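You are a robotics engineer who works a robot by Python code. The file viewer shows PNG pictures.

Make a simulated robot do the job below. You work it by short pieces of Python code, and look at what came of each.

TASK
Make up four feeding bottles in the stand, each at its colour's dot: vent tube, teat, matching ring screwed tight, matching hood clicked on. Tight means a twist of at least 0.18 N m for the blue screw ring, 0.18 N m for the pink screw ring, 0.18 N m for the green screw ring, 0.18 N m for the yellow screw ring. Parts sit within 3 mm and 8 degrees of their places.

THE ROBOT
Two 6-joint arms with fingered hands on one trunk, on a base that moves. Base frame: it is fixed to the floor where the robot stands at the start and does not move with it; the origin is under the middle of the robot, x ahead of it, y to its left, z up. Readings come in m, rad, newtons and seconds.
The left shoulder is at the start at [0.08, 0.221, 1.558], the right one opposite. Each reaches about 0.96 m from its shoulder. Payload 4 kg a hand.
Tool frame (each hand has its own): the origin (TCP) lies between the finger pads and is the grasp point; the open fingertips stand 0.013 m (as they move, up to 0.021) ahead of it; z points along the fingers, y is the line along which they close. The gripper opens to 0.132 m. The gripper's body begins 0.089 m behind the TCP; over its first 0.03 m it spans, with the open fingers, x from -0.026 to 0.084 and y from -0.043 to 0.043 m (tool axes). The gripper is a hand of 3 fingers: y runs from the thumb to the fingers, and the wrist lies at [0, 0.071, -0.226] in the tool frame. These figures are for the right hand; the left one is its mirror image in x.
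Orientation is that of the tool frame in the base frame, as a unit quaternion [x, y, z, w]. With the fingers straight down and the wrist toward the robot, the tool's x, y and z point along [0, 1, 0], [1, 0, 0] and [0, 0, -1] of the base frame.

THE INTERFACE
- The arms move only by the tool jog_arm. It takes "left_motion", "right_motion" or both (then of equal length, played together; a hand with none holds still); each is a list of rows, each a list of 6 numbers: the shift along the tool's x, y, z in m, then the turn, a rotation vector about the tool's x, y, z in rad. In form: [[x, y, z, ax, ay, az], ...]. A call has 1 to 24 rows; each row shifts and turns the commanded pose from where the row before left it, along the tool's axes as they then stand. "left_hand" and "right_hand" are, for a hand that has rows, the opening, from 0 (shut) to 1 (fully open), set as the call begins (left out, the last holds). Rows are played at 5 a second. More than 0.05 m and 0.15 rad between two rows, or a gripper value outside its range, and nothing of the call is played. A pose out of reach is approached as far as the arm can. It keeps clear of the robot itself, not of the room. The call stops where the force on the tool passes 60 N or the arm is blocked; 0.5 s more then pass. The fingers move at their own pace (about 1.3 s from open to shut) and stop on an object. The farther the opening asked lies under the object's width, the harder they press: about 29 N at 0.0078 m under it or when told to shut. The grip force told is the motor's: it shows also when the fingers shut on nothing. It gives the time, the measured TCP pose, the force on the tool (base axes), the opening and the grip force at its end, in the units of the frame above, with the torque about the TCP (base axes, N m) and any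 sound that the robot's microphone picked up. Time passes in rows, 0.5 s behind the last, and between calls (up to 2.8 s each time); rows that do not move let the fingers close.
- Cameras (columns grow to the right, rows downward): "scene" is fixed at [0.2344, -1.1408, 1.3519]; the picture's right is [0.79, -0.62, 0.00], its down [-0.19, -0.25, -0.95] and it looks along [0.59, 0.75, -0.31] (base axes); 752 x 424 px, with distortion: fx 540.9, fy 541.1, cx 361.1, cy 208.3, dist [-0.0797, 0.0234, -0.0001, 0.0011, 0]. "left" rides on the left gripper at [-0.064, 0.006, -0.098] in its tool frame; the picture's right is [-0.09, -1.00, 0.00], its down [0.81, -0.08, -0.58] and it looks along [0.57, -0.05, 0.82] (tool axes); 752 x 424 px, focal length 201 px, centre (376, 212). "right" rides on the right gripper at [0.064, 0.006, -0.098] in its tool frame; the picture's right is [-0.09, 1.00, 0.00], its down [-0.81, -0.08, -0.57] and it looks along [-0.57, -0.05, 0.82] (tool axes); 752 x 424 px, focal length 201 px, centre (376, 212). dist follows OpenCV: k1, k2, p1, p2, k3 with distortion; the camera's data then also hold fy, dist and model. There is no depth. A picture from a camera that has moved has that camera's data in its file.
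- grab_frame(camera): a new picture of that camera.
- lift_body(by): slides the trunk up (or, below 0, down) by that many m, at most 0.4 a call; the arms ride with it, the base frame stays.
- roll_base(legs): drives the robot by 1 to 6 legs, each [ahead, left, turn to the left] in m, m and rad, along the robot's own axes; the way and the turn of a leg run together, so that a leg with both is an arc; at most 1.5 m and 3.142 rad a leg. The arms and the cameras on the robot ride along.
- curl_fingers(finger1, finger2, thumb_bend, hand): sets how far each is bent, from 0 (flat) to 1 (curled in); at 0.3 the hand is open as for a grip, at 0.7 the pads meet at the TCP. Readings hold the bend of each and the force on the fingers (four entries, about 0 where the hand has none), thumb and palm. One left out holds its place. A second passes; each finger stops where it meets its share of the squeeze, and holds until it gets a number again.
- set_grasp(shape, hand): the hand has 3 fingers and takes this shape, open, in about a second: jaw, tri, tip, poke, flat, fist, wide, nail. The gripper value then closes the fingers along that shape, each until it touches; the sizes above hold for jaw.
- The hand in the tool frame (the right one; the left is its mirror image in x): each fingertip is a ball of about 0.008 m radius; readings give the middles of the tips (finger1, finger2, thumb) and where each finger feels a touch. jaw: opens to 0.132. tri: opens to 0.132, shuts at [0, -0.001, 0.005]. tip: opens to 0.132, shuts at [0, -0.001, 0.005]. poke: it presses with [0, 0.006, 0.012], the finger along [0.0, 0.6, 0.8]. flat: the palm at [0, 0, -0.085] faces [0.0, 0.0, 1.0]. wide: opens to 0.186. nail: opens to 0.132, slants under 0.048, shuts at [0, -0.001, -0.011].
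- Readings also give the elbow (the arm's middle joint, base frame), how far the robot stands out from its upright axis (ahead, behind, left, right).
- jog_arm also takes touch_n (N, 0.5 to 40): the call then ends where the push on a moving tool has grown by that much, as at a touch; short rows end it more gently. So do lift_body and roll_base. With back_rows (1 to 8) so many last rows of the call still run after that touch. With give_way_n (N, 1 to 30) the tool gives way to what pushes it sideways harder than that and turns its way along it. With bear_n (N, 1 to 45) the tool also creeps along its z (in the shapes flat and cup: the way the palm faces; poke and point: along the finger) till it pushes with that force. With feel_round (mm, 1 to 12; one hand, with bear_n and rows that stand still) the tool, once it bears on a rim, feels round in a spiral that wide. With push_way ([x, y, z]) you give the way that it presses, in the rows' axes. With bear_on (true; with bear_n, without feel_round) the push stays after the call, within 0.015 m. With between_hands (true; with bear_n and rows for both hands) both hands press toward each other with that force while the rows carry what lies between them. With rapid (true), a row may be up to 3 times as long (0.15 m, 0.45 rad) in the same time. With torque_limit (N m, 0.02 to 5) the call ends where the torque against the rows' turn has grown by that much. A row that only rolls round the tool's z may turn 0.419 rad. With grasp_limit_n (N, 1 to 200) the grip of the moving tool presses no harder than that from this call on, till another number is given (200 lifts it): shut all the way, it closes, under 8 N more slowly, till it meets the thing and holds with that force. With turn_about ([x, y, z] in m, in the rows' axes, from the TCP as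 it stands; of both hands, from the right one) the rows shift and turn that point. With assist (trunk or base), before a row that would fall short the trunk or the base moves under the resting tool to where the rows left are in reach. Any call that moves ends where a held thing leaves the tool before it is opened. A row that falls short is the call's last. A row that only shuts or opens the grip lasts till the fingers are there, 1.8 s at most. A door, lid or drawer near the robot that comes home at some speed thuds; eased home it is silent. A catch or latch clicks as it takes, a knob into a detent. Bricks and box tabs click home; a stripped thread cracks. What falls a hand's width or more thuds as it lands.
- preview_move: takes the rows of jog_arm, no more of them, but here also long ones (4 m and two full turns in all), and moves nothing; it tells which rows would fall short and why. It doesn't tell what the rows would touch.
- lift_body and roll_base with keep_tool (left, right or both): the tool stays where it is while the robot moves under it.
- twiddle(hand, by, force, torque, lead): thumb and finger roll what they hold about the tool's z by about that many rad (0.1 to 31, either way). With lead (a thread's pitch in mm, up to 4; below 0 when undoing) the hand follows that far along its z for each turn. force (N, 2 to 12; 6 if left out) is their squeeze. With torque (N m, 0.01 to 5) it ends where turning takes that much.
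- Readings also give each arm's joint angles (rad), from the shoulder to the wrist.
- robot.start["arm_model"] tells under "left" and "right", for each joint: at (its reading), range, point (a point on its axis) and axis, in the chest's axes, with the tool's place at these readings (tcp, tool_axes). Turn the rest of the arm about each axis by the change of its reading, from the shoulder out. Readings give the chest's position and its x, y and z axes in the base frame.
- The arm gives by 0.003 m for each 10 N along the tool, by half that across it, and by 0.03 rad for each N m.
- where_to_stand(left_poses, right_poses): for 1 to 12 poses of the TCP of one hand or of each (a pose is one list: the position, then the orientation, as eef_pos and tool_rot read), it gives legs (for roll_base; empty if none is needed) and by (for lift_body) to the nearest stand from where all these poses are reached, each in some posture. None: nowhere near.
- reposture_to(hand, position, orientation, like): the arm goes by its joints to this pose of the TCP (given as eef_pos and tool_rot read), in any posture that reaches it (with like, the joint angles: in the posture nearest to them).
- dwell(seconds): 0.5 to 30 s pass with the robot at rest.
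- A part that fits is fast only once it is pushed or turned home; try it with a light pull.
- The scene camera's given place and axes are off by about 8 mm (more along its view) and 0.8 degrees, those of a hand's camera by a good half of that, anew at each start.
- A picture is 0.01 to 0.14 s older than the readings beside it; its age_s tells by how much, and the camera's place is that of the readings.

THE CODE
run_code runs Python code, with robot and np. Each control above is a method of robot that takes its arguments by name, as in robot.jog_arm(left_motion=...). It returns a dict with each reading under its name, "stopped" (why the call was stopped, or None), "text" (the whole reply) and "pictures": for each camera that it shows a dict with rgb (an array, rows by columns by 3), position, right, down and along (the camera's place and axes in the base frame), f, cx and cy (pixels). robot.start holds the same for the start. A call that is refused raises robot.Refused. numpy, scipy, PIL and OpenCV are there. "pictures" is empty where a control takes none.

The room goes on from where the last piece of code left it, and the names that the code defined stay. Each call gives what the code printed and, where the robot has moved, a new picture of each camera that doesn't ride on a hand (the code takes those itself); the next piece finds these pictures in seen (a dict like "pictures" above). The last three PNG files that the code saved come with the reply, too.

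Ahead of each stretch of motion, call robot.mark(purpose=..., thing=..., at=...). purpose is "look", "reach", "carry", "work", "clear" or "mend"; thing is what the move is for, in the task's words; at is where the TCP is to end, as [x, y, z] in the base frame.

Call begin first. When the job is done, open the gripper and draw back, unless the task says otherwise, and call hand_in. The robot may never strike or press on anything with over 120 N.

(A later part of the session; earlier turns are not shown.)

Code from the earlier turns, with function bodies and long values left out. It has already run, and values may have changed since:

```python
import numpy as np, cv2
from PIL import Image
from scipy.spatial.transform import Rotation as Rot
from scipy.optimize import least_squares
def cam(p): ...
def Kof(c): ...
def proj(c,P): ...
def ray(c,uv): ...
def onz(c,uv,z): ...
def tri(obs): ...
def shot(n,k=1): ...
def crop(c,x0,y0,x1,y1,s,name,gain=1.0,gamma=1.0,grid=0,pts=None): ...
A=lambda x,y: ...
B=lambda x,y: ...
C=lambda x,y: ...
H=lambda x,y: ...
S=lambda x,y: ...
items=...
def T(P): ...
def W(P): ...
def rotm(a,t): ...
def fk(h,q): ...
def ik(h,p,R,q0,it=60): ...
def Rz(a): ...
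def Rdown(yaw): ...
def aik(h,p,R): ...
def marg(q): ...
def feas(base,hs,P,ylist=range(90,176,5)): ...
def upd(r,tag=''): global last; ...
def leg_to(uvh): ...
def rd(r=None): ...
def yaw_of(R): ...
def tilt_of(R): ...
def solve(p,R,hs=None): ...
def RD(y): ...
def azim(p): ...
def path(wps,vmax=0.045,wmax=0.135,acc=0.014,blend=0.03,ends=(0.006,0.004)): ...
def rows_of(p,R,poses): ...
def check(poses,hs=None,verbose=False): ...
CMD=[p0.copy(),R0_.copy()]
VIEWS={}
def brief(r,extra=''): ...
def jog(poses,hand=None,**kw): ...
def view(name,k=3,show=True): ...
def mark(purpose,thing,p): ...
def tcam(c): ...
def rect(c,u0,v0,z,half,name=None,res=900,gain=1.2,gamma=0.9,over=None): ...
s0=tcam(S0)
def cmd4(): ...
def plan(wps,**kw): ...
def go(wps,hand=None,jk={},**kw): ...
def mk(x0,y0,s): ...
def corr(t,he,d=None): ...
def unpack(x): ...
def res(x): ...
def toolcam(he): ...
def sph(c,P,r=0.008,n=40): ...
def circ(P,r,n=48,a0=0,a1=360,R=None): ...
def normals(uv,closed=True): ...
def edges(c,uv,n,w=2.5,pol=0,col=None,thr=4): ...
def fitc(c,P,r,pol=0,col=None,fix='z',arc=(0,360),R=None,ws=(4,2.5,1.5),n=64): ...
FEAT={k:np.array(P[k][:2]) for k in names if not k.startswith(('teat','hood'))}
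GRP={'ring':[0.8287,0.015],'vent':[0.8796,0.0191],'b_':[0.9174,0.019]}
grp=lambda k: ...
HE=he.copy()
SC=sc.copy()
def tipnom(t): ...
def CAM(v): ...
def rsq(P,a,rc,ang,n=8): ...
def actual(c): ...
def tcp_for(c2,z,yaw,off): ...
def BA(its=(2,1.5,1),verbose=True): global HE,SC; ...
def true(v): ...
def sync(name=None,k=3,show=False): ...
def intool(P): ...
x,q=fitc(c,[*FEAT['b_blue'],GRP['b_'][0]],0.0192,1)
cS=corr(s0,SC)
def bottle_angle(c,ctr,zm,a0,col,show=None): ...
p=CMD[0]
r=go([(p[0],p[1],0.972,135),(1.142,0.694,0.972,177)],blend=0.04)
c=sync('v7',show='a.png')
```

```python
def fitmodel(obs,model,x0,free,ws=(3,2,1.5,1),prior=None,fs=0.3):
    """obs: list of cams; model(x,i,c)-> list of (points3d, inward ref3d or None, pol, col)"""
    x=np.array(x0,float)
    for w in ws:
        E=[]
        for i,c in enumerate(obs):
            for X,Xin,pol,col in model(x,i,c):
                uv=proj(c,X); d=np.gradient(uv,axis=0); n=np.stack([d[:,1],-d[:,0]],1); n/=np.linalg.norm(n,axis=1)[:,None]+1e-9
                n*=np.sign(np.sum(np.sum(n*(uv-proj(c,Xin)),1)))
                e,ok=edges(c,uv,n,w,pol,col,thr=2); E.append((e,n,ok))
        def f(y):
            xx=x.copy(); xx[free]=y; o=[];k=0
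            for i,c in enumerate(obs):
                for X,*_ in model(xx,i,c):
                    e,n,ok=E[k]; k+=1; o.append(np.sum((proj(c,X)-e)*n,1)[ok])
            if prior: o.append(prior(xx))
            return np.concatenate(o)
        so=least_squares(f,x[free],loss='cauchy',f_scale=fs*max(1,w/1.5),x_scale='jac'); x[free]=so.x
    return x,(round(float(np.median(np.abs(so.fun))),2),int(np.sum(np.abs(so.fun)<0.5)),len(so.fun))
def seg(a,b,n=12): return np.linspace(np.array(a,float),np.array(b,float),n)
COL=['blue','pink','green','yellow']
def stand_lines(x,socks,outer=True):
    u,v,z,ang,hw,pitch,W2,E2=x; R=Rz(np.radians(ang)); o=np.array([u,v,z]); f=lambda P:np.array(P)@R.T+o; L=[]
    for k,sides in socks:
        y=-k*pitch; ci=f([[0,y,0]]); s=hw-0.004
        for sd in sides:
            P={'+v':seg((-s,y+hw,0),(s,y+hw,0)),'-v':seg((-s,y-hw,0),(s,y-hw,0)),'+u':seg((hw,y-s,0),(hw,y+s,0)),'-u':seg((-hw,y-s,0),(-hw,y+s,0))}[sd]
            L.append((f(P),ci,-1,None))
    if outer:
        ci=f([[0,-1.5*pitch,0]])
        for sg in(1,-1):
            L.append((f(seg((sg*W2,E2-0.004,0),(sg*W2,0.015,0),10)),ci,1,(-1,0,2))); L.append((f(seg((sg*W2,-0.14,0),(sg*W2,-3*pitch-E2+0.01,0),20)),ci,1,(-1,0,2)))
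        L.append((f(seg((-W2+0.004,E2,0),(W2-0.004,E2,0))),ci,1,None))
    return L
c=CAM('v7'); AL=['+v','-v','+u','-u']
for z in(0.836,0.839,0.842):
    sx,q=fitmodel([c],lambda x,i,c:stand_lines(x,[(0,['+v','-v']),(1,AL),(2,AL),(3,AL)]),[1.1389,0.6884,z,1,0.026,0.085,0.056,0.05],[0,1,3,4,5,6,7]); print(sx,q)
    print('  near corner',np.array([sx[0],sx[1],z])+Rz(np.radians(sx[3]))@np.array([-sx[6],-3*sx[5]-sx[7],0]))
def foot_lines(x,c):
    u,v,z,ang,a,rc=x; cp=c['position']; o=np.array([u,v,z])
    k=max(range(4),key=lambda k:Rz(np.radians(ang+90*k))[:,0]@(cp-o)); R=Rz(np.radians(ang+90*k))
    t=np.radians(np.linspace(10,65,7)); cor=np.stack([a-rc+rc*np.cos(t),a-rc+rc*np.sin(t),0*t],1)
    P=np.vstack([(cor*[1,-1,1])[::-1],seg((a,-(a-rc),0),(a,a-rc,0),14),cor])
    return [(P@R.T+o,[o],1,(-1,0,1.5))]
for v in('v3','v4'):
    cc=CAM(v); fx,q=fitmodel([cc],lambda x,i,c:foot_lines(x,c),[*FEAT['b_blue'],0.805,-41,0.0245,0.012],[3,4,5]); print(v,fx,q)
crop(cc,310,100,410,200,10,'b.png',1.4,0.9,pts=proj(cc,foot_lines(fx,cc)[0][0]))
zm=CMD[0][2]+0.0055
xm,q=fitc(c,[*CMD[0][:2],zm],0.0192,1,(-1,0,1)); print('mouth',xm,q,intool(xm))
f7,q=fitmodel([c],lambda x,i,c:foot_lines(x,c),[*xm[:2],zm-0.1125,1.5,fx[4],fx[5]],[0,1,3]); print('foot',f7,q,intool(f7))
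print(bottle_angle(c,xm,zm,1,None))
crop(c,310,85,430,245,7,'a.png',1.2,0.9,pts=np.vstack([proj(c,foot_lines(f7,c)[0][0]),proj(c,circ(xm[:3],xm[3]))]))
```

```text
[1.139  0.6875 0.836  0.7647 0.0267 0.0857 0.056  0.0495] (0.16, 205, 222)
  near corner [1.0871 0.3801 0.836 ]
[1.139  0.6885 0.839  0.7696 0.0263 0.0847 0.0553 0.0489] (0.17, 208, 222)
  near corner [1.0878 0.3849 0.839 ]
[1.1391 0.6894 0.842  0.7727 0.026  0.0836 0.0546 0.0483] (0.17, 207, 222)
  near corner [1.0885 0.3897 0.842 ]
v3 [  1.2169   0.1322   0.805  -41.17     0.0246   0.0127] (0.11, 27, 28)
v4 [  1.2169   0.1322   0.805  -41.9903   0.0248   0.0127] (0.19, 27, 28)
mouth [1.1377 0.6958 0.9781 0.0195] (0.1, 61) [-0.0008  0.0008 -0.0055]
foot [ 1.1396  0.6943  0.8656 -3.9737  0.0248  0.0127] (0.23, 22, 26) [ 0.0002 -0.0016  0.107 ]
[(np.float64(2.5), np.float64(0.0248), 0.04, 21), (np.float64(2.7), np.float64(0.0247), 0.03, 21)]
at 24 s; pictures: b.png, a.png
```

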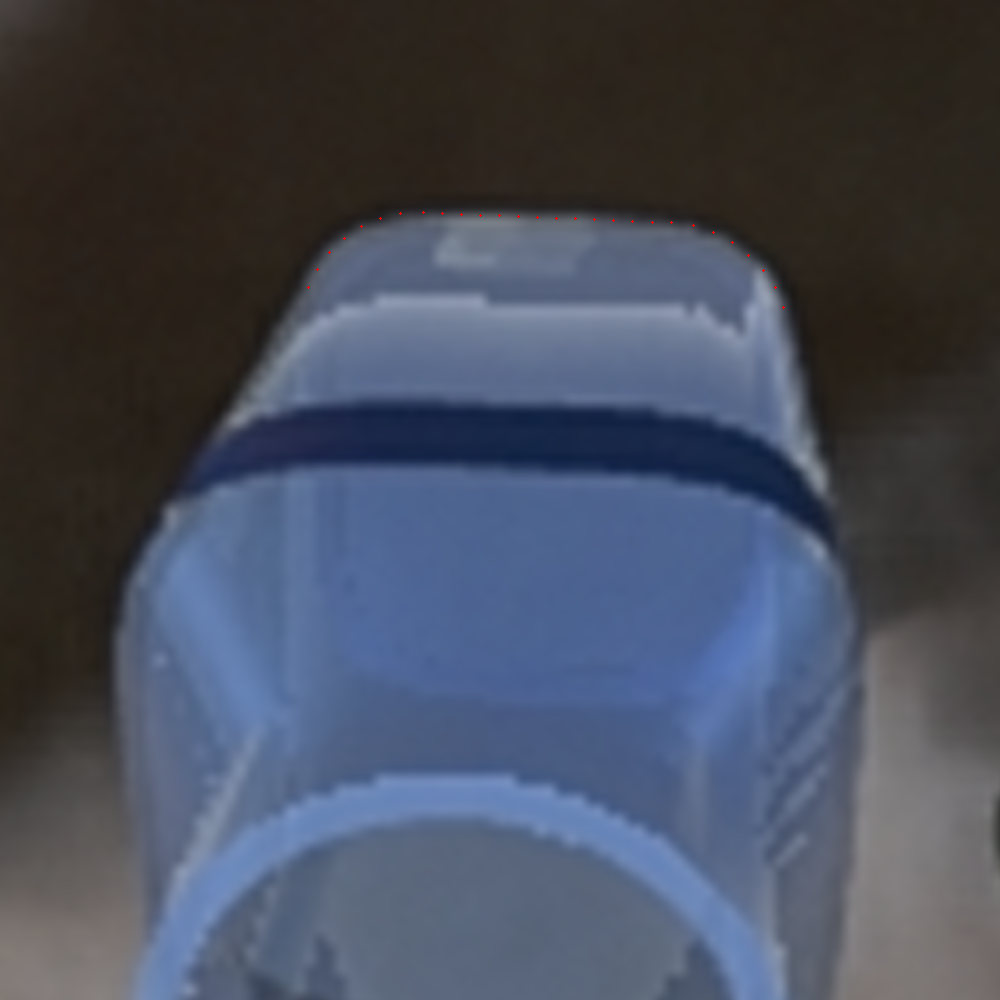

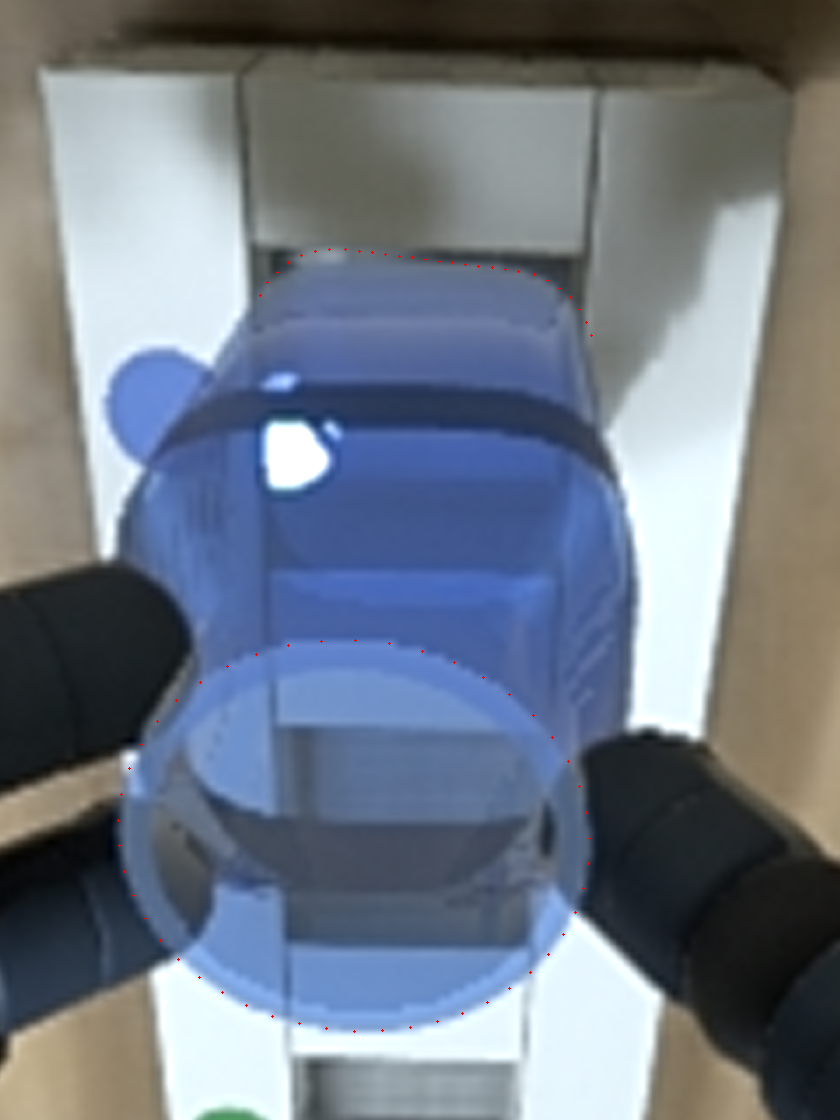

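```python
def tcamv(v):
    c=toolcam(HE); c['rgb']=VIEWS[v]['rgb']; return c
c6=CAM('v6'); p6,R6=true('v6')
f6,q=fitmodel([c6],lambda x,i,c:foot_lines(x,c),[1.2175,0.1308,0.805,-40.6,0.0248,0.0127],[0,1]); print(f6,q); ft=R6.T@(f6[:3]-p6); print('foot in tool',ft)
STAND=np.array([1.139,0.6882,0.838,0.77,0.0264,0.085,0.0555,0.049])
def sock(k,S=None):
    S=STAND if S is None else S
    return np.array([S[0],S[1],S[2]])+Rz(np.radians(S[3]))@np.array([0,-k*S[5],0])
yw=176.0
tgt=sock(0)+[0,0,0.006]-RD(yw)@ft; print(tgt)
r=go([(*tgt,yw)])
c=sync('v8')
sx,q=fitmodel([c],lambda x,i,c:stand_lines(x,[(2,AL),(3,AL)]),STAND,[0,1,3]); print(sx,q,'foot',CMD[0]+CMD[1]@ft)
xm,q=fitc(c,[*CMD[0][:2],CMD[0][2]+0.0055],0.0192,1,(-1,0,1)); print('mouth',xm,q,intool(xm),bottle_angle(c,xm,xm[2],1,None))
crop(c,310,85,430,245,7,'a.png',1.2,0.9,pts=np.vstack([proj(c,l[0]) for l in stand_lines(sx,[(0,AL)])]))
```

```text
[  1.2172   0.1301   0.805  -40.6      0.0248   0.0127] (0.21, 26, 28)
foot in tool [0.0003 0.     0.107 ]
[1.139  0.6885 0.951 ]
{'margin': np.float64(0.245), 'forearm_low': np.float64(1.1), 'dq': np.float64(0.02), 'n': 3}
t=25.3 p=[1.1397 0.6892 0.9502] yaw=176.0 tilt=[0.22 0.12] dcmd=[ 0.7  0.7 -0.8] F=[ 0.2 -0.9 -0.3] M=[ 0.01 -0.    0.01] w=0.0315 g=15.0 chestz=1.3576 stop=None 
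   | left joints allow a turn about the tool's z of: [1.396, -0.524]
v8 pose [1.1398 0.6896 0.9498] 176.0 [0.24 0.15] dcmd [ 0.8  1.  -1.2]
[1.1387 0.6881 0.838  0.7782 0.0264 0.085  0.0555 0.049 ] (0.19, 154, 159) foot [1.1402 0.6895 0.8428]
mouth [1.1391 0.6904 0.9553 0.0194] (0.14, 61) [-0.0008  0.0007 -0.0055] [(np.float64(0.8), np.float64(0.025), 0.09, 21), (np.float64(1.8), np.float64(0.025), 0.06, 21)]
at 25 s; pictures: scene, a.png
```

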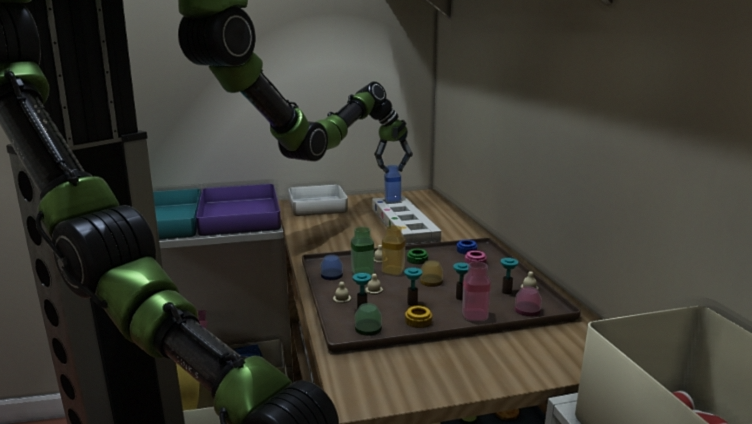

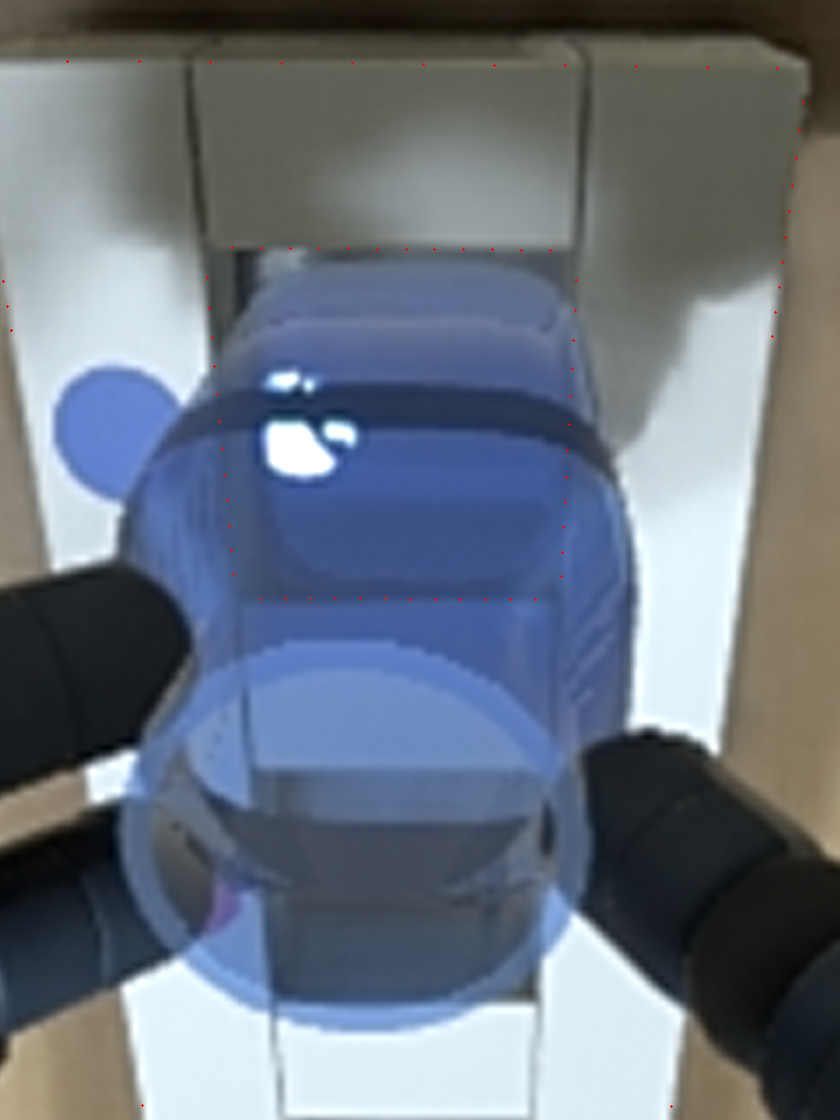

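```python
def down(dxy,dz,step=0.005,first=0.002,**kw):
    p,R=CMD[0].copy(),CMD[1].copy(); p1=p+[dxy[0],dxy[1],-first]; n=max(1,int(np.ceil((dz-first)/step)))
    poses=[(p1,R)]+[(p1-[0,0,(dz-first)*(i+1)/n],R) for i in range(n)]
    return jog(poses,**kw)
r=down((-0.0014,-0.0013),0.043,first=0.001,touch_n=4)
c=sync('v9')
sx,q=fitmodel([c],lambda x,i,c:stand_lines(x,[(2,AL),(3,AL)]),STAND,[0,1,3]); print(sx,q,'foot',CMD[0]+CMD[1]@ft)
xm,q=fitc(c,[*CMD[0][:2],CMD[0][2]+0.0055],0.0192,1,(-1,0,1)); print('mouth',xm,q,intool(xm))
crop(c,300,75,440,245,6,'a.png',1.2,0.9)
```

```text
t=27.9 p=[1.1382 0.6882 0.9159] yaw=176.0 tilt=[0.13 0.19] dcmd=[-0.3 -0.   9.1] F=[ 0.1 -0.6  2.2] M=[ 0.    0.01 -0.01] w=0.0319 g=15.0 chestz=1.3575 stop=stopped in row 10 (left hand): the force on the tool changed by as much as was asked; the commanded pose now lies on the row's line, as far along as the tool got 
   | left joints allow a turn about the tool's z of: [1.222, -0.524]
   | stopped in row 10 (left hand): the force on the tool changed by as much as was asked; the commanded pose now lies on the row's line, as far along as the tool got
v9 pose [1.1386 0.6883 0.916 ] 175.97 [0.15 0.19] dcmd [0.2 0.1 9.2]
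[1.1386 0.6867 0.838  0.7625 0.0264 0.085  0.0555 0.049 ] (0.14, 137, 151) foot [1.1389 0.6883 0.809 ]
mouth [1.1384 0.6887 0.9215 0.0196] (0.16, 60) [-0.0004  0.0002 -0.0055]
at 28 s; pictures: scene, a.png
```

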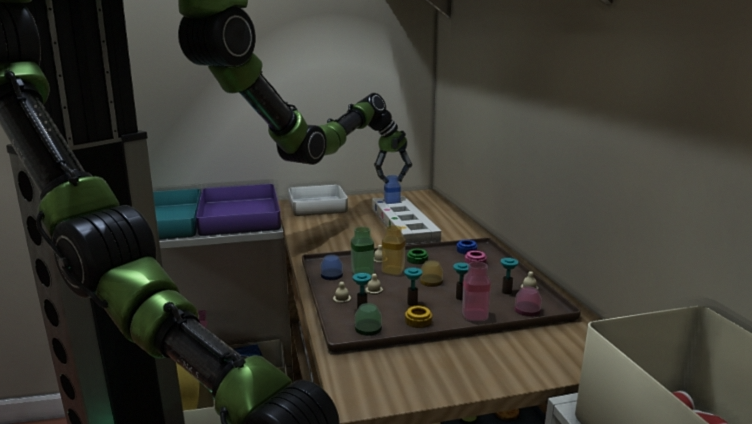

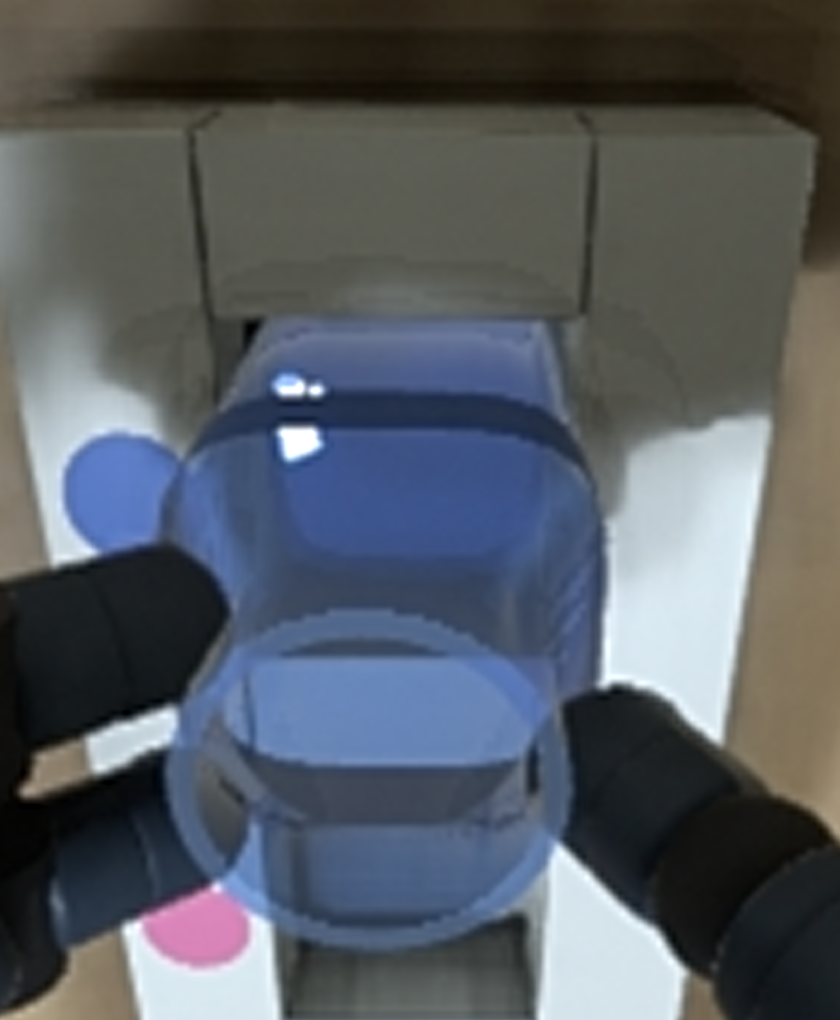

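```python
def grip(hand,**kw): return jog([(CMD[0].copy(),CMD[1].copy())],hand=hand,**kw)
mark('clear','blue bottle',(*CMD[0][:2],0.96))
r=grip(0.48)
g=tcp_for(FEAT['b_pink'],0.945,132,(0,0.001))
mark('reach','pink bottle',(g[0],g[1],0.912))
p=CMD[0]
r=go([(p[0],p[1],0.97,176),(g[0],g[1]+0.02,0.97,132),g],blend=0.035)
c=sync('v10',show='a.png')
xm,q=fitc(c,[*FEAT['b_pink'],0.9175],0.0192,1); print('mouth',xm,q,intool(xm),bottle_angle(c,xm,0.9175,-13,None))
crop(c,290,90,450,250,6,'b.png',1.3,0.9,pts=proj(c,circ(xm[:3],xm[3])))
```

```text
t=29.5 p=[1.1384 0.6884 0.9165] yaw=176.0 tilt=[0.22 0.12] dcmd=[-0.2  0.   0.5] F=[-0.  -1.1  0.2] M=[0.   0.   0.05] w=0.0628 g=0.0 chestz=1.3576 stop=None 
   | left joints allow a turn about the tool's z of: [1.222, -0.524]
{'margin': np.float64(0.172), 'forearm_low': np.float64(1.008), 'dq': np.float64(0.14), 'n': 20}
t=34.5 p=[ 1.1244 -0.0239  0.9472] yaw=132.2 tilt=[ 0.13 -0.19] dcmd=[-1.7 -2.1  2.2] F=[0.2 0.3 0.5] M=[ 0.    0.01 -0.03] w=0.063 g=0.1 chestz=1.3583 stop=None 
   | left joints allow a turn about the tool's z of: [1.222, -0.175]
v10 pose [ 1.125  -0.0242  0.9462] 132.13 [ 0.2  -0.12] dcmd [-1.1 -2.5  1.2]
mouth [ 1.1264 -0.0206  0.9175  0.0192] (0.16, 55) [-0.0034  0.0018  0.0287] [(np.float64(-12.2), np.float64(0.0252), 0.04, 21), (np.float64(-12.2), np.float64(0.0253), 0.09, 21)]
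at 35 s; pictures: scene, a.png, b.png
```

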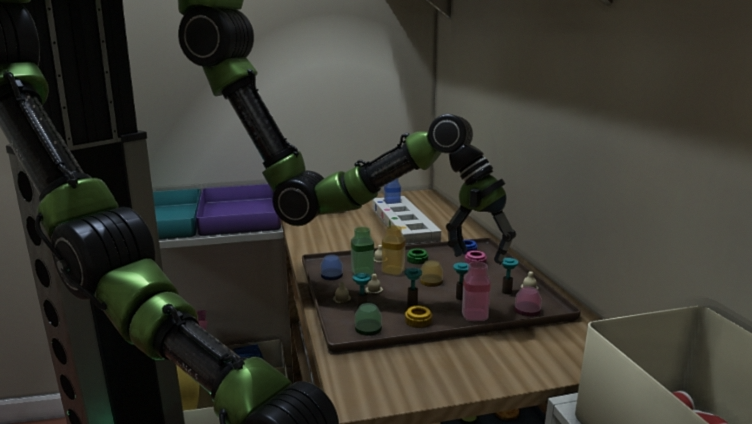

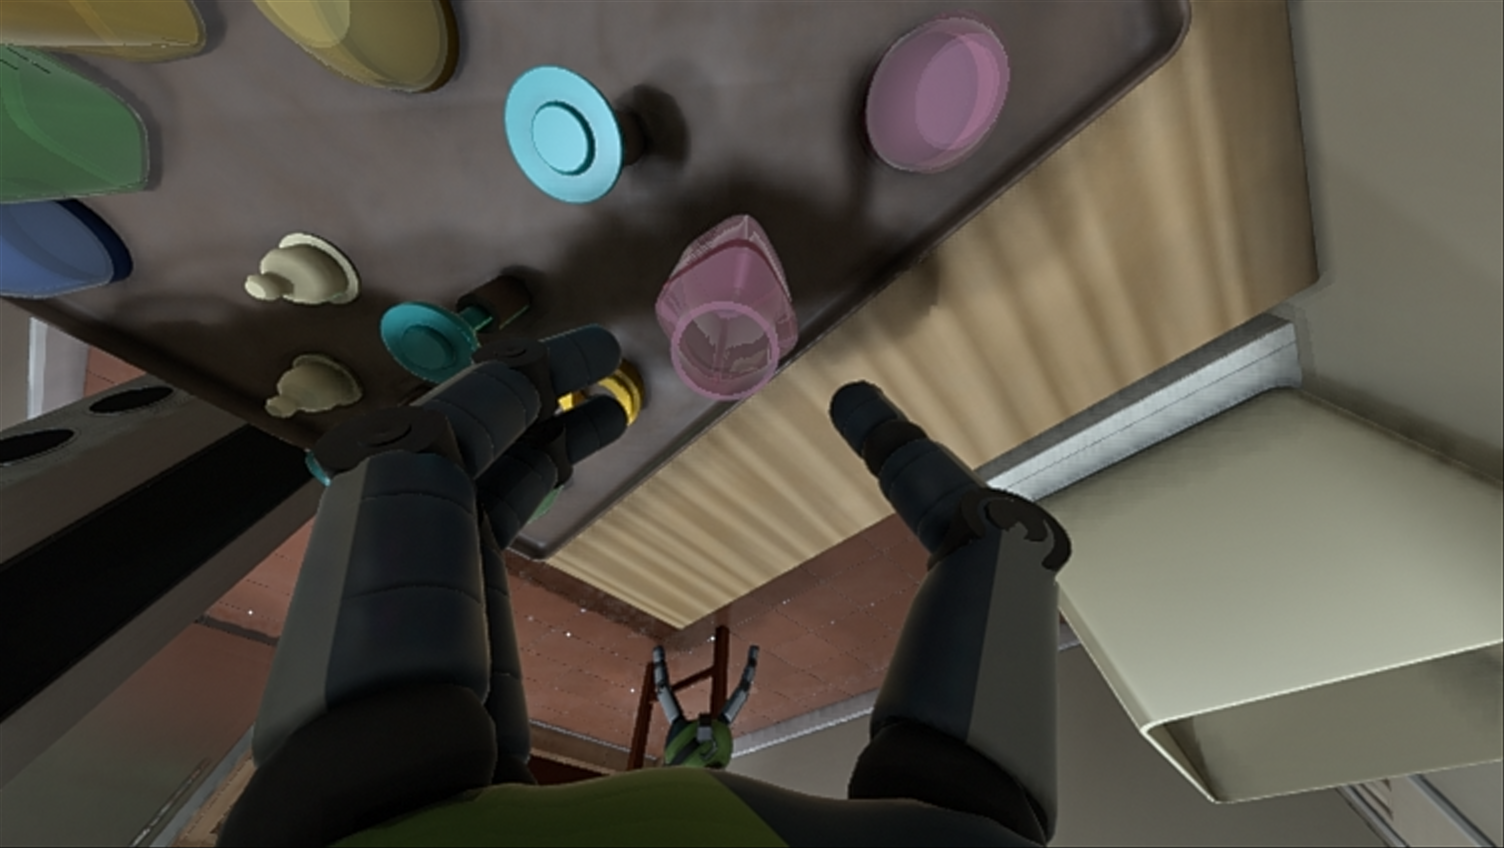

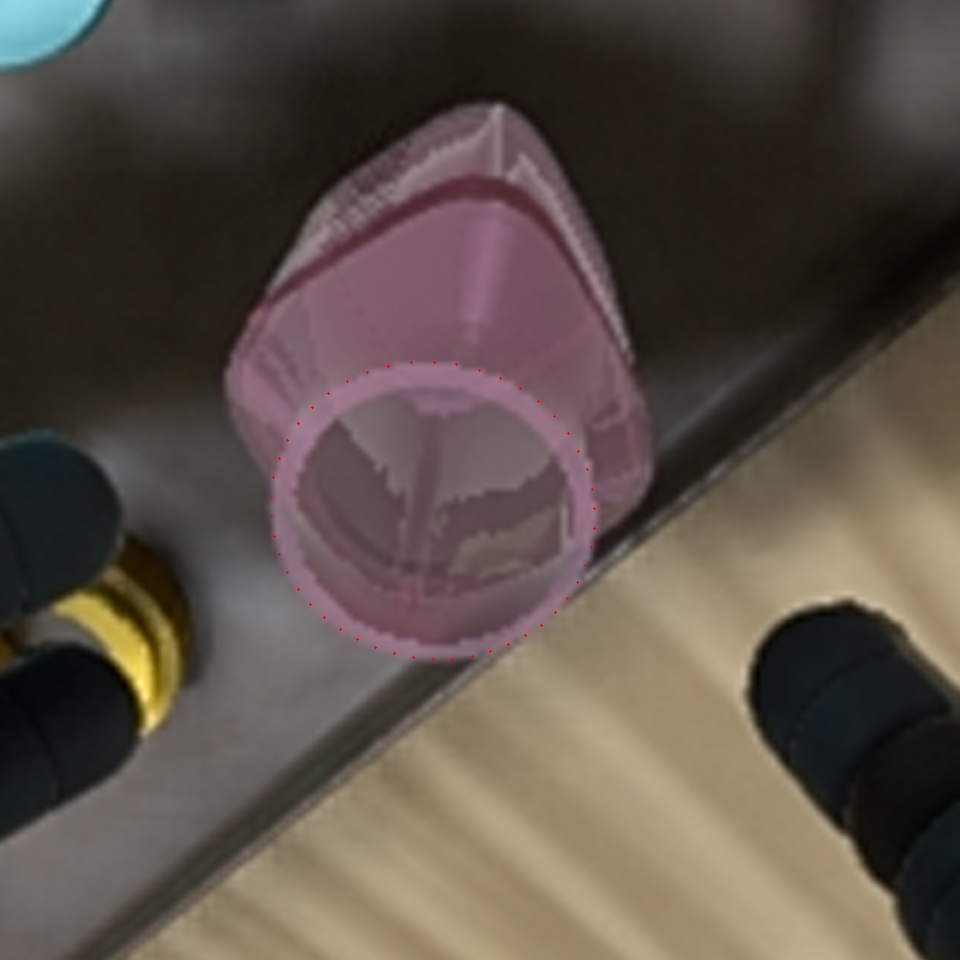

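```python
ZM=0.9175
def bottle_in_hand(c,ang,col):
    zm=CMD[0][2]+0.0055
    xm,q=fitc(c,[*CMD[0][:2],zm],0.0192,1,col); an=bottle_angle(c,xm,zm,ang,None); a=np.mean([an[0][0],an[1][0]])
    f,q2=fitmodel([c],lambda x,i,c:[(l[0],l[1],1,col) for l in foot_lines(x,c)],[*xm[:2],zm-0.1125,a,0.0248,0.0127],[0,1])
    print('mouth',intool(xm),xm[3].round(4),q,'angle',an,'foot',intool(f),q2)
    crop(c,300,85,440,245,6,'b.png',1.3,0.9,pts=np.vstack([proj(c,foot_lines(f,c)[0][0]),proj(c,circ(xm[:3],xm[3]))]))
    return intool(f),a-yaw_of(CMD[1])
g=tcp_for(xm,0.912,132,(-0.0008,0.0006))
r=go([(g[0],g[1],0.93,132),g],blend=0.01)
c=sync(); x,q=fitc(c,[*xm[:2],ZM],0.0192,1); print('before closing',intool(x),q)
assert np.linalg.norm(intool(x)[:2]-[-0.0008,0.0006])<0.003
r=grip(0.0,grasp_limit_n=15); print(r['left_finger forces'])
c=sync(); ft,da=bottle_in_hand(c,-12.2,(1,-0.5,0.3))
```

```text
{'margin': np.float64(0.176), 'forearm_low': np.float64(1.021), 'dq': np.float64(0.04), 'n': 3}
t=35.7 p=[ 1.1253 -0.0216  0.9116] yaw=131.7 tilt=[-0.41  0.  ] dcmd=[-0.9 -0.1 -0.4] F=[0.4 0.1 0.6] M=[-0.01 -0.05 -0.01] w=0.063 g=0.0 chestz=1.3583 stop=None 
   | left joints allow a turn about the tool's z of: [1.396, -0.175]
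w13 pose [ 1.126  -0.0211  0.9115] 131.62 [-0.43  0.03] dcmd [-0.2  0.4 -0.5]
before closing [ 0.0002  0.0013 -0.006 ] (0.13, 45)
t=37.5 p=[ 1.1253 -0.0213  0.9118] yaw=131.7 tilt=[-0.41  0.  ] dcmd=[-0.7 -0.2  0.3] F=[-0.4  0.9  0.8] M=[ 0.04 -0.01  0.02] w=0.0301 g=15.5 chestz=1.3583 stop=None 
   | left joints allow a turn about the tool's z of: [1.396, -0.175]
[7.4, 7.2, 0.0, 0.1, 14.1, 0.0]
w14 pose [ 1.126  -0.0209  0.9116] 131.62 [-0.43  0.04] dcmd [-0.   0.3  0.1]
mouth [ 0.0012  0.0029 -0.0055] 0.0196 (0.21, 50) angle [(np.float64(-10.5), np.float64(0.0255), 0.05, 21), (np.float64(-11.1), np.float64(0.0249), 0.07, 20)] foot [-0.0001 -0.0005  0.107 ] (0.19, 25, 27)
at 38 s; pictures: scene, b.png
```

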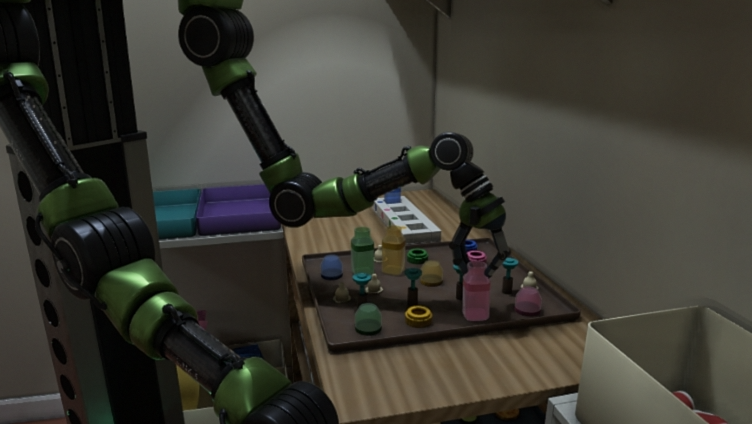

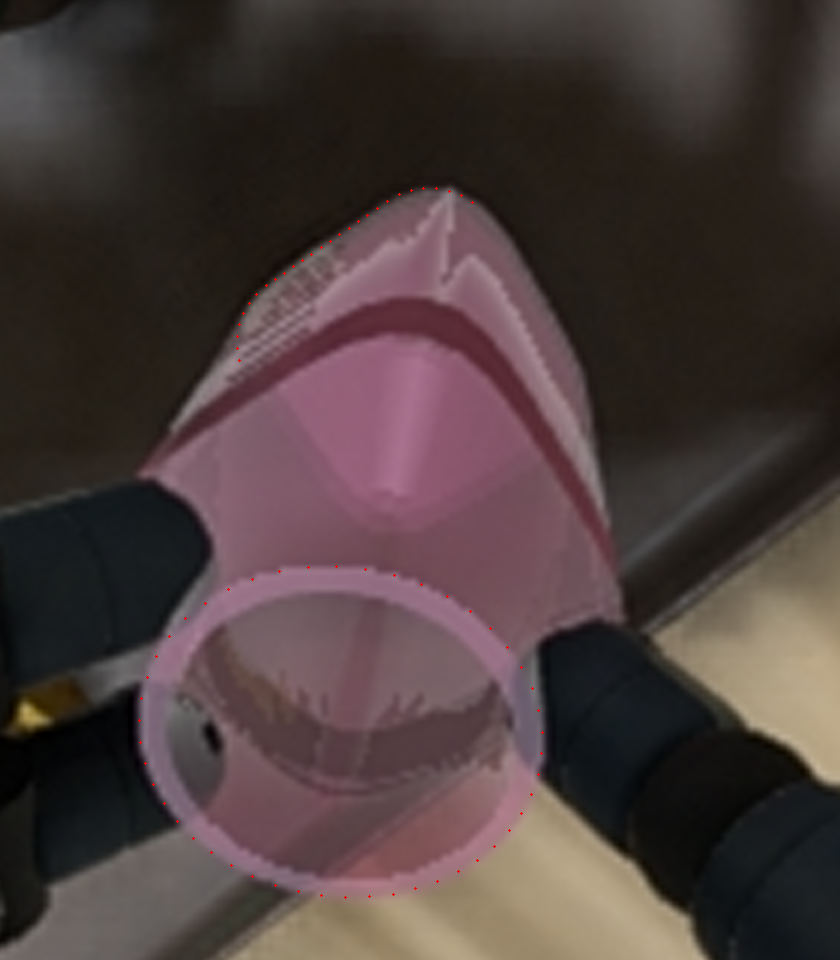

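```python
def bottle_lines(x,c,col):
    """x: mouth xyz, tilt(2, rad), ang deg"""
    o=x[:3]; Rt=Rot.from_rotvec([x[3],x[4],0]).as_matrix(); R=Rt@Rz(np.radians(x[5])); cp=R.T@(c['position']-o); L=[]
    f=lambda P:np.array(P)@R.T+o
    L.append((f(circ([0,0,0],0.0192,48)),f([[0,0,0]]),1,col))
    for dz,a,pol,cl,up in((0.033,0.025,-1,None,1),(0.048,0.025,1,None,1),(0.1125,0.0248,1,col,0)):
        rc=0.0127; t=np.radians(np.linspace(0,90,8))[1:-1]; pts=[];nr=[]
        for k in range(4):
            Rk=Rz(k*np.pi/2)
            for s in np.linspace(-(a-rc),a-rc,11): pts.append(Rk@[a,s,-dz]); nr.append(Rk[:,0])
            for tt in t: pts.append(Rk@[a-rc+rc*np.cos(tt),a-rc+rc*np.sin(tt),-dz]); nr.append(Rk@[np.cos(tt),np.sin(tt),0])
        pts=np.array(pts); key=(dz,)
        if key not in VIS:
            vis=np.sum(np.array(nr)*(cp-pts),1)>0.008; i0=int(np.argmax(vis&~np.roll(vis,1))); idx=np.roll(np.arange(len(pts)),-i0); VIS[key]=idx[vis[idx]]
        L.append((f(pts[VIS[key]]),f([[0,0,-dz]]),pol,cl))
    return L
def bottle_pose(c,ang,col,zm=None):
    global VIS; VIS={}
    zm=zm or CMD[0][2]+0.0065
    xm,q=fitc(c,[*CMD[0][:2],zm],0.0192,1,col,fix='r')
    x,q=fitmodel([c],lambda x,i,c:bottle_lines(x,c,col),[*xm[:3],0,0,ang],[0,1,2,3,4,5],ws=(4,3,2,1.5,1))
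    Rt=Rot.from_rotvec([x[3],x[4],0]).as_matrix(); foot=x[:3]+Rt@[0,0,-0.1125]
    print('mouth',x[:3],'tool',intool(x),'foot',foot,'tool',intool(foot),'tilt',np.degrees(x[3:5]).round(2),'ang',x[5].round(2),q)
    crop(c,300,85,440,245,6,'b.png',1.2,0.9,pts=np.vstack([proj(c,l[0]) for l in bottle_lines(x,c,col)]))
    return x,foot,Rt@Rz(np.radians(x[5]))
PINK=(1,-1.3,0.3)
p=CMD[0]; s=sock(1); yw=STAND[3]-da
mark('carry','pink bottle to the stand at the pink dot',(s[0],s[1],0.916))
r=go([(p[0],p[1],1.012,132),(s[0],0.25,1.012,138),(s[0],s[1]-0.03,0.985,yw%360),(s[0],s[1],0.972,yw%360)],blend=[0.025,0.05,0.02])
c=sync(show='a.png')
xb,foot,Rb=bottle_pose(c,0.8,PINK)
sx,q=fitmodel([c],lambda x,i,c:stand_lines(x,[(1,['+v']),(3,AL)]),STAND,[0,1,3]); print(sx,q,sock(1,sx))
```

```text
{'margin': np.float64(0.151), 'forearm_low': np.float64(1.023), 'dq': np.float64(0.09), 'n': 20}
t=42.7 p=[1.138  0.6052 0.9743] yaw=143.2 tilt=[0. 0.] dcmd=[-2.1  2.   2.3] F=[ 0.  -0.3  0.2] M=[-0.    0.01  0.03] w=0.0304 g=15.0 chestz=1.3577 stop=None 
   | left joints allow a turn about the tool's z of: [0.349, -1.047]
w15 pose [1.1379 0.6051 0.9734] 143.15 [0.08 0.01] dcmd [-2.2  1.9  1.4]
mouth [1.1362 0.6075 0.9813] tool [-0.0009  0.0028 -0.0079] foot [1.1392 0.6038 0.8689] tool [ 0.0004 -0.0017  0.1045] tilt [-1.9  -1.52] ang 0.67 (0.15, 69, 79)
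[1.1386 0.6887 0.838  0.8813 0.0264 0.085  0.0555 0.049 ] (0.17, 70, 81) [1.1399 0.6037 0.838 ]
at 43 s; pictures: scene, a.png, b.png
```

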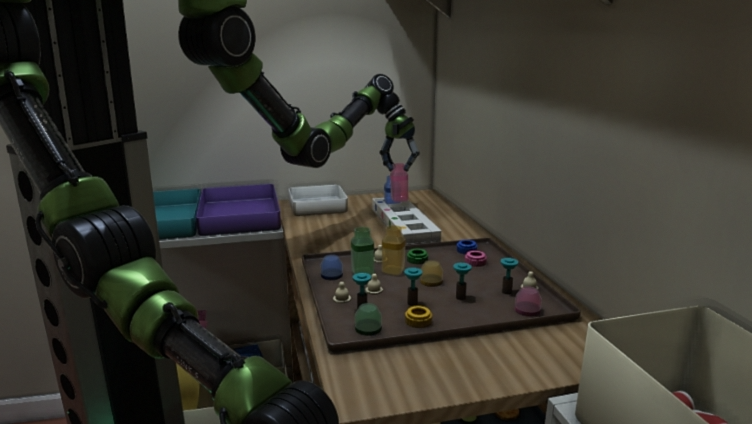

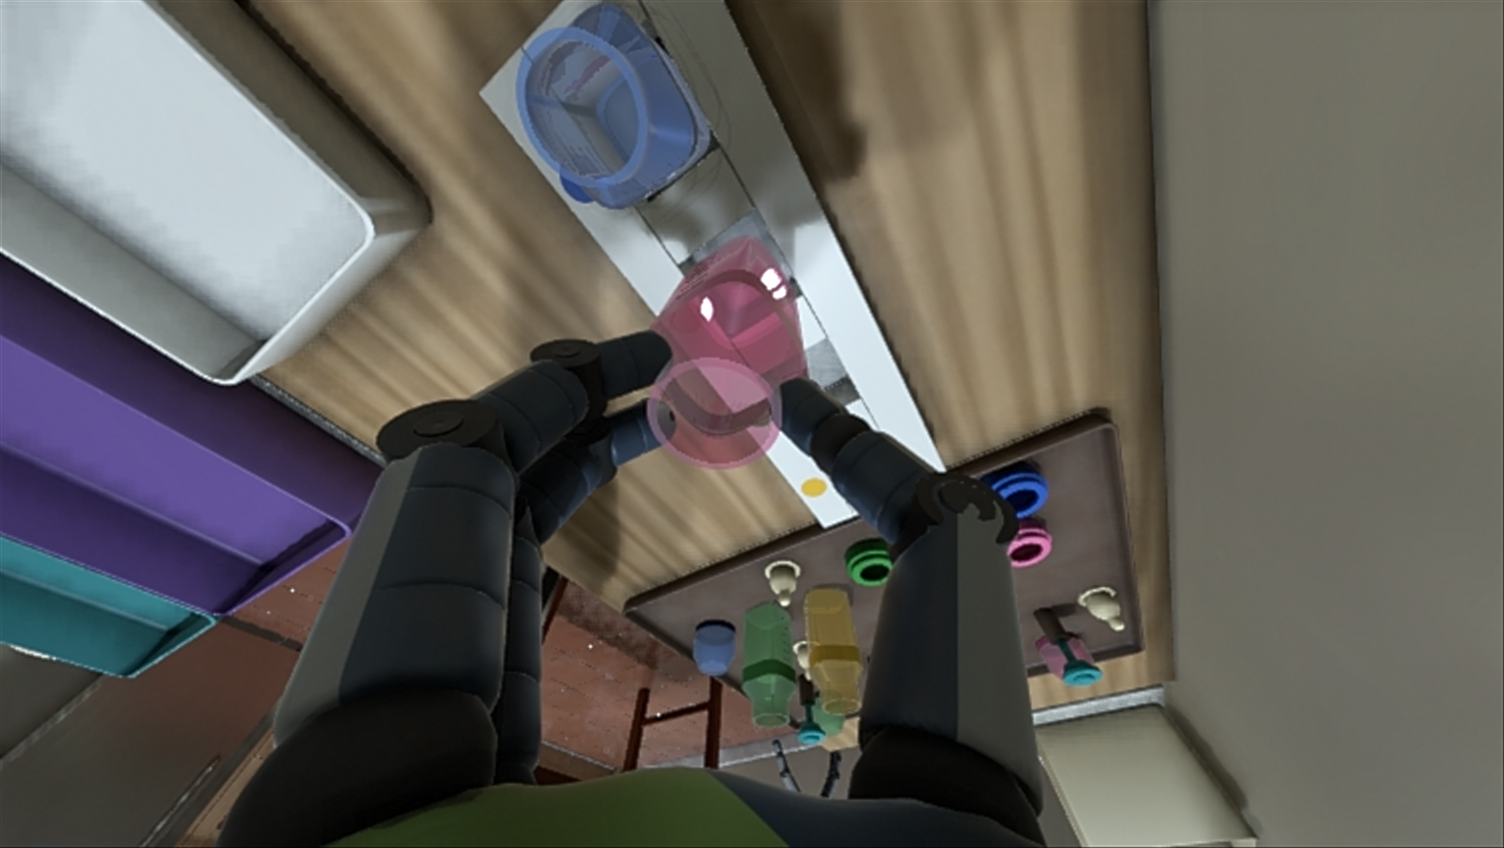

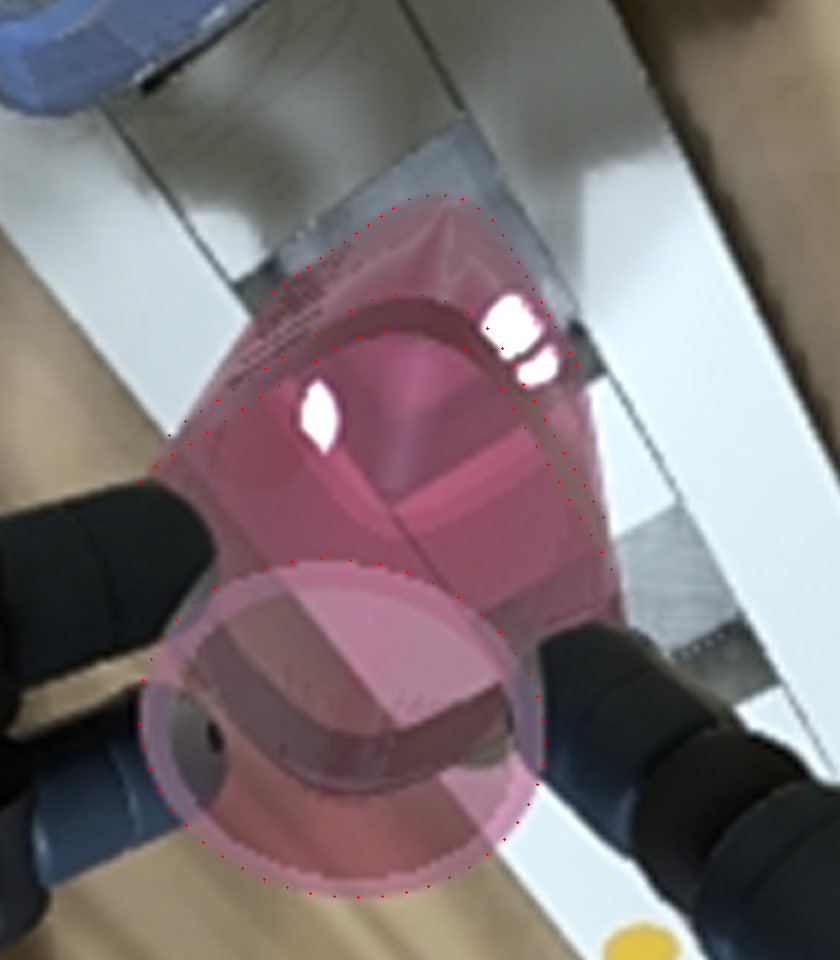

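```python
def lin(p1,R1,n):
    p,R=CMD[0].copy(),CMD[1].copy(); rv=Rot.from_matrix(R1@R.T).as_rotvec(); s=[0.5-0.5*np.cos(np.pi*(0.12+0.88*(i+1)/n)) for i in range(n)]; s=[(x-0.0)/s[-1] for x in s]
    return [(p+(p1-p)*t,Rot.from_rotvec(rv*t).as_matrix()@R) for t in s]
def to_socket(k,sx,foot,Rb,h=0.006):
    ft=intool(foot); Rw=Rz(np.radians(sx[3]))@Rb.T; R1=Rw@CMD[1]; p1=sock(k,sx)+[0,0,h]-R1@ft
    ps=lin(p1,R1,3); print(check(ps)); return jog(ps)
r=to_socket(1,sx,foot,Rb)
c=sync(); xb,foot,Rb=bottle_pose(c,0.8,PINK)
sx,q=fitmodel([c],lambda x,i,c:stand_lines(x,[(1,['+v']),(3,AL)]),STAND,[0,1,3]); print(sx,q,sock(1,sx),'error',(foot-sock(1,sx))*1000)
crop(c,270,40,480,280,4,'a.png',1.2,0.9,pts=np.vstack([proj(c,l[0]) for l in stand_lines(sx,[(1,AL),(3,AL)])]))
```

```text
{'margin': np.float64(0.246), 'forearm_low': np.float64(1.082), 'dq': np.float64(0.02), 'n': 3}
t=43.9 p=[1.1415 0.5997 0.9489] yaw=143.6 tilt=[-1.37  1.84] dcmd=[ 0.1 -1.9  0.4] F=[0.  0.7 0.2] M=[-0.04 -0.05  0.  ] w=0.0304 g=14.7 chestz=1.3577 stop=None 
   | left joints allow a turn about the tool's z of: [0.524, -1.047]
w16 pose [1.1413 0.5998 0.9488] 143.6 [-1.31  1.83] dcmd [-0.2 -1.8  0.3]
mouth [1.14   0.6022 0.9572] tool [-0.0013  0.0027 -0.0083] foot [1.1403 0.6018 0.8447] tool [ 0.0002 -0.0019  0.1041] tilt [-0.2  -0.15] ang 2.16 (0.15, 69, 84)
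[1.1392 0.6887 0.838  0.6677 0.0264 0.085  0.0555 0.049 ] (0.31, 39, 69) [1.1401 0.6037 0.838 ] error [ 0.1653 -1.864   6.7331]
at 44 s; pictures: scene, b.png, a.png
```

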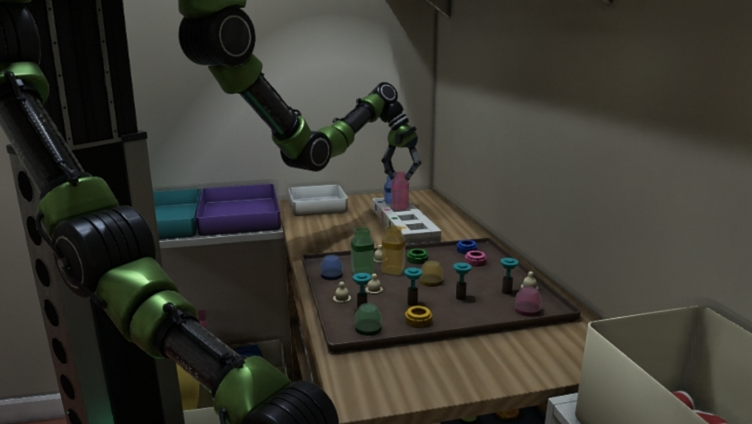

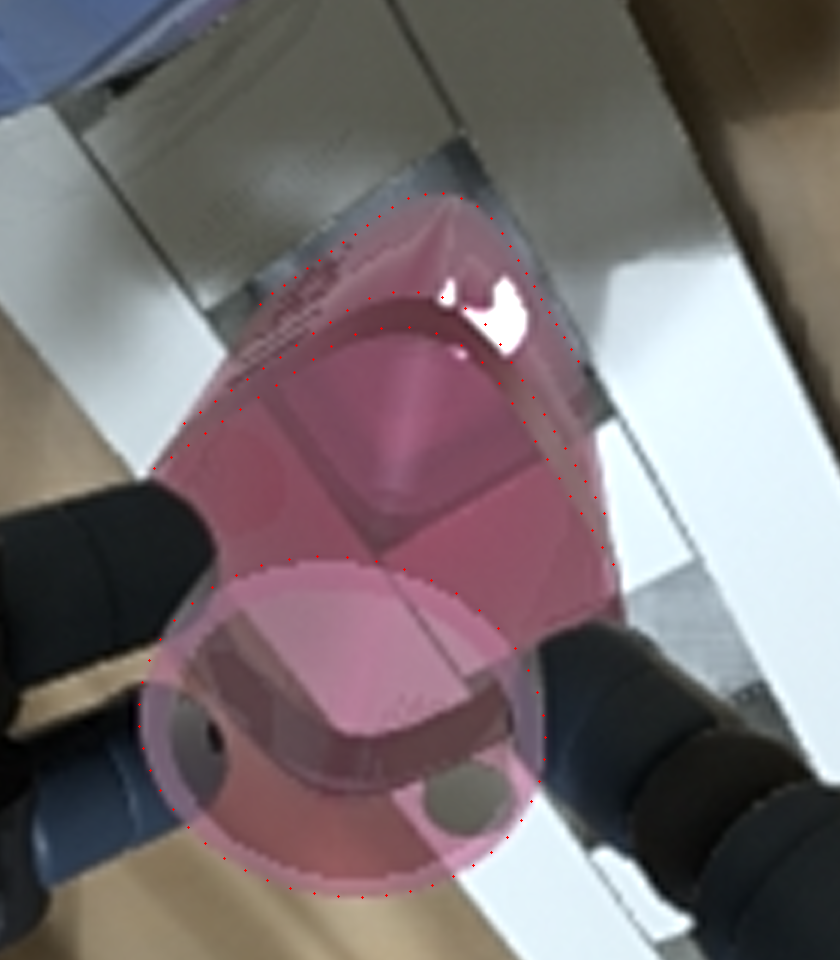

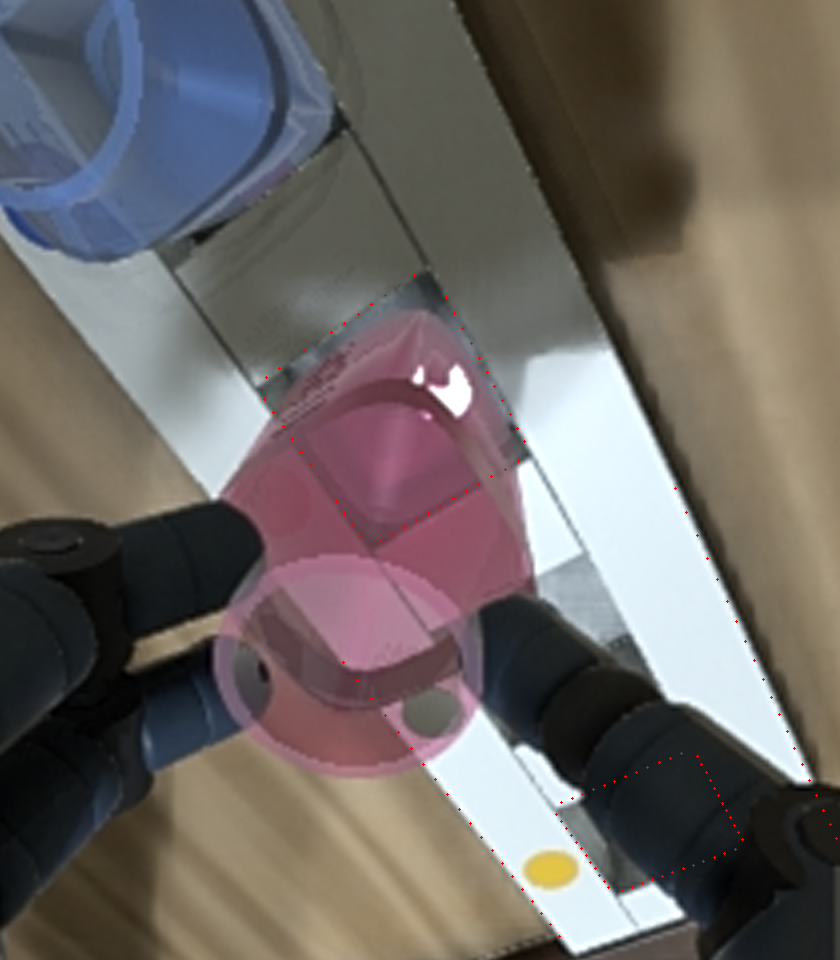

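```python
ft=intool(foot)
r=down((-0.0001,0.0017),0.042,first=0.001,touch_n=4)
c=sync(); print('foot',CMD[0]+CMD[1]@ft); xb,foot,Rb=bottle_pose(c,0.8,PINK)
```

```text
t=46.4 p=[1.1427 0.6003 0.9144] yaw=143.6 tilt=[-1.37  1.84] dcmd=[ 1.5 -1.2  7.6] F=[-0.4  0.4  0.7] M=[0.   0.02 0.03] w=0.0304 g=15.1 chestz=1.3577 stop=stopped in row 10 (left hand): the force on the tool changed by as much as was asked; the commanded pose now lies on the row's line, as far along as the tool got 
   | left joints allow a turn about the tool's z of: [0.524, -1.047]
   | stopped in row 10 (left hand): the force on the tool changed by as much as was asked; the commanded pose now lies on the row's line, as far along as the tool got
w17 pose [1.1423 0.6007 0.9148] 143.58 [-1.32  1.93] dcmd [ 1.2 -0.8  8. ]
foot [1.1413 0.6029 0.8108]
mouth [1.1416 0.6024 0.9226] tool [-0.0011  0.0019 -0.0077] foot [1.139  0.6006 0.8102] tool [ 0.0034 -0.0014  0.1047] tilt [-0.89  1.32] ang 1.53 (0.17, 61, 80)
at 46 s; pictures: scene, b.png
```

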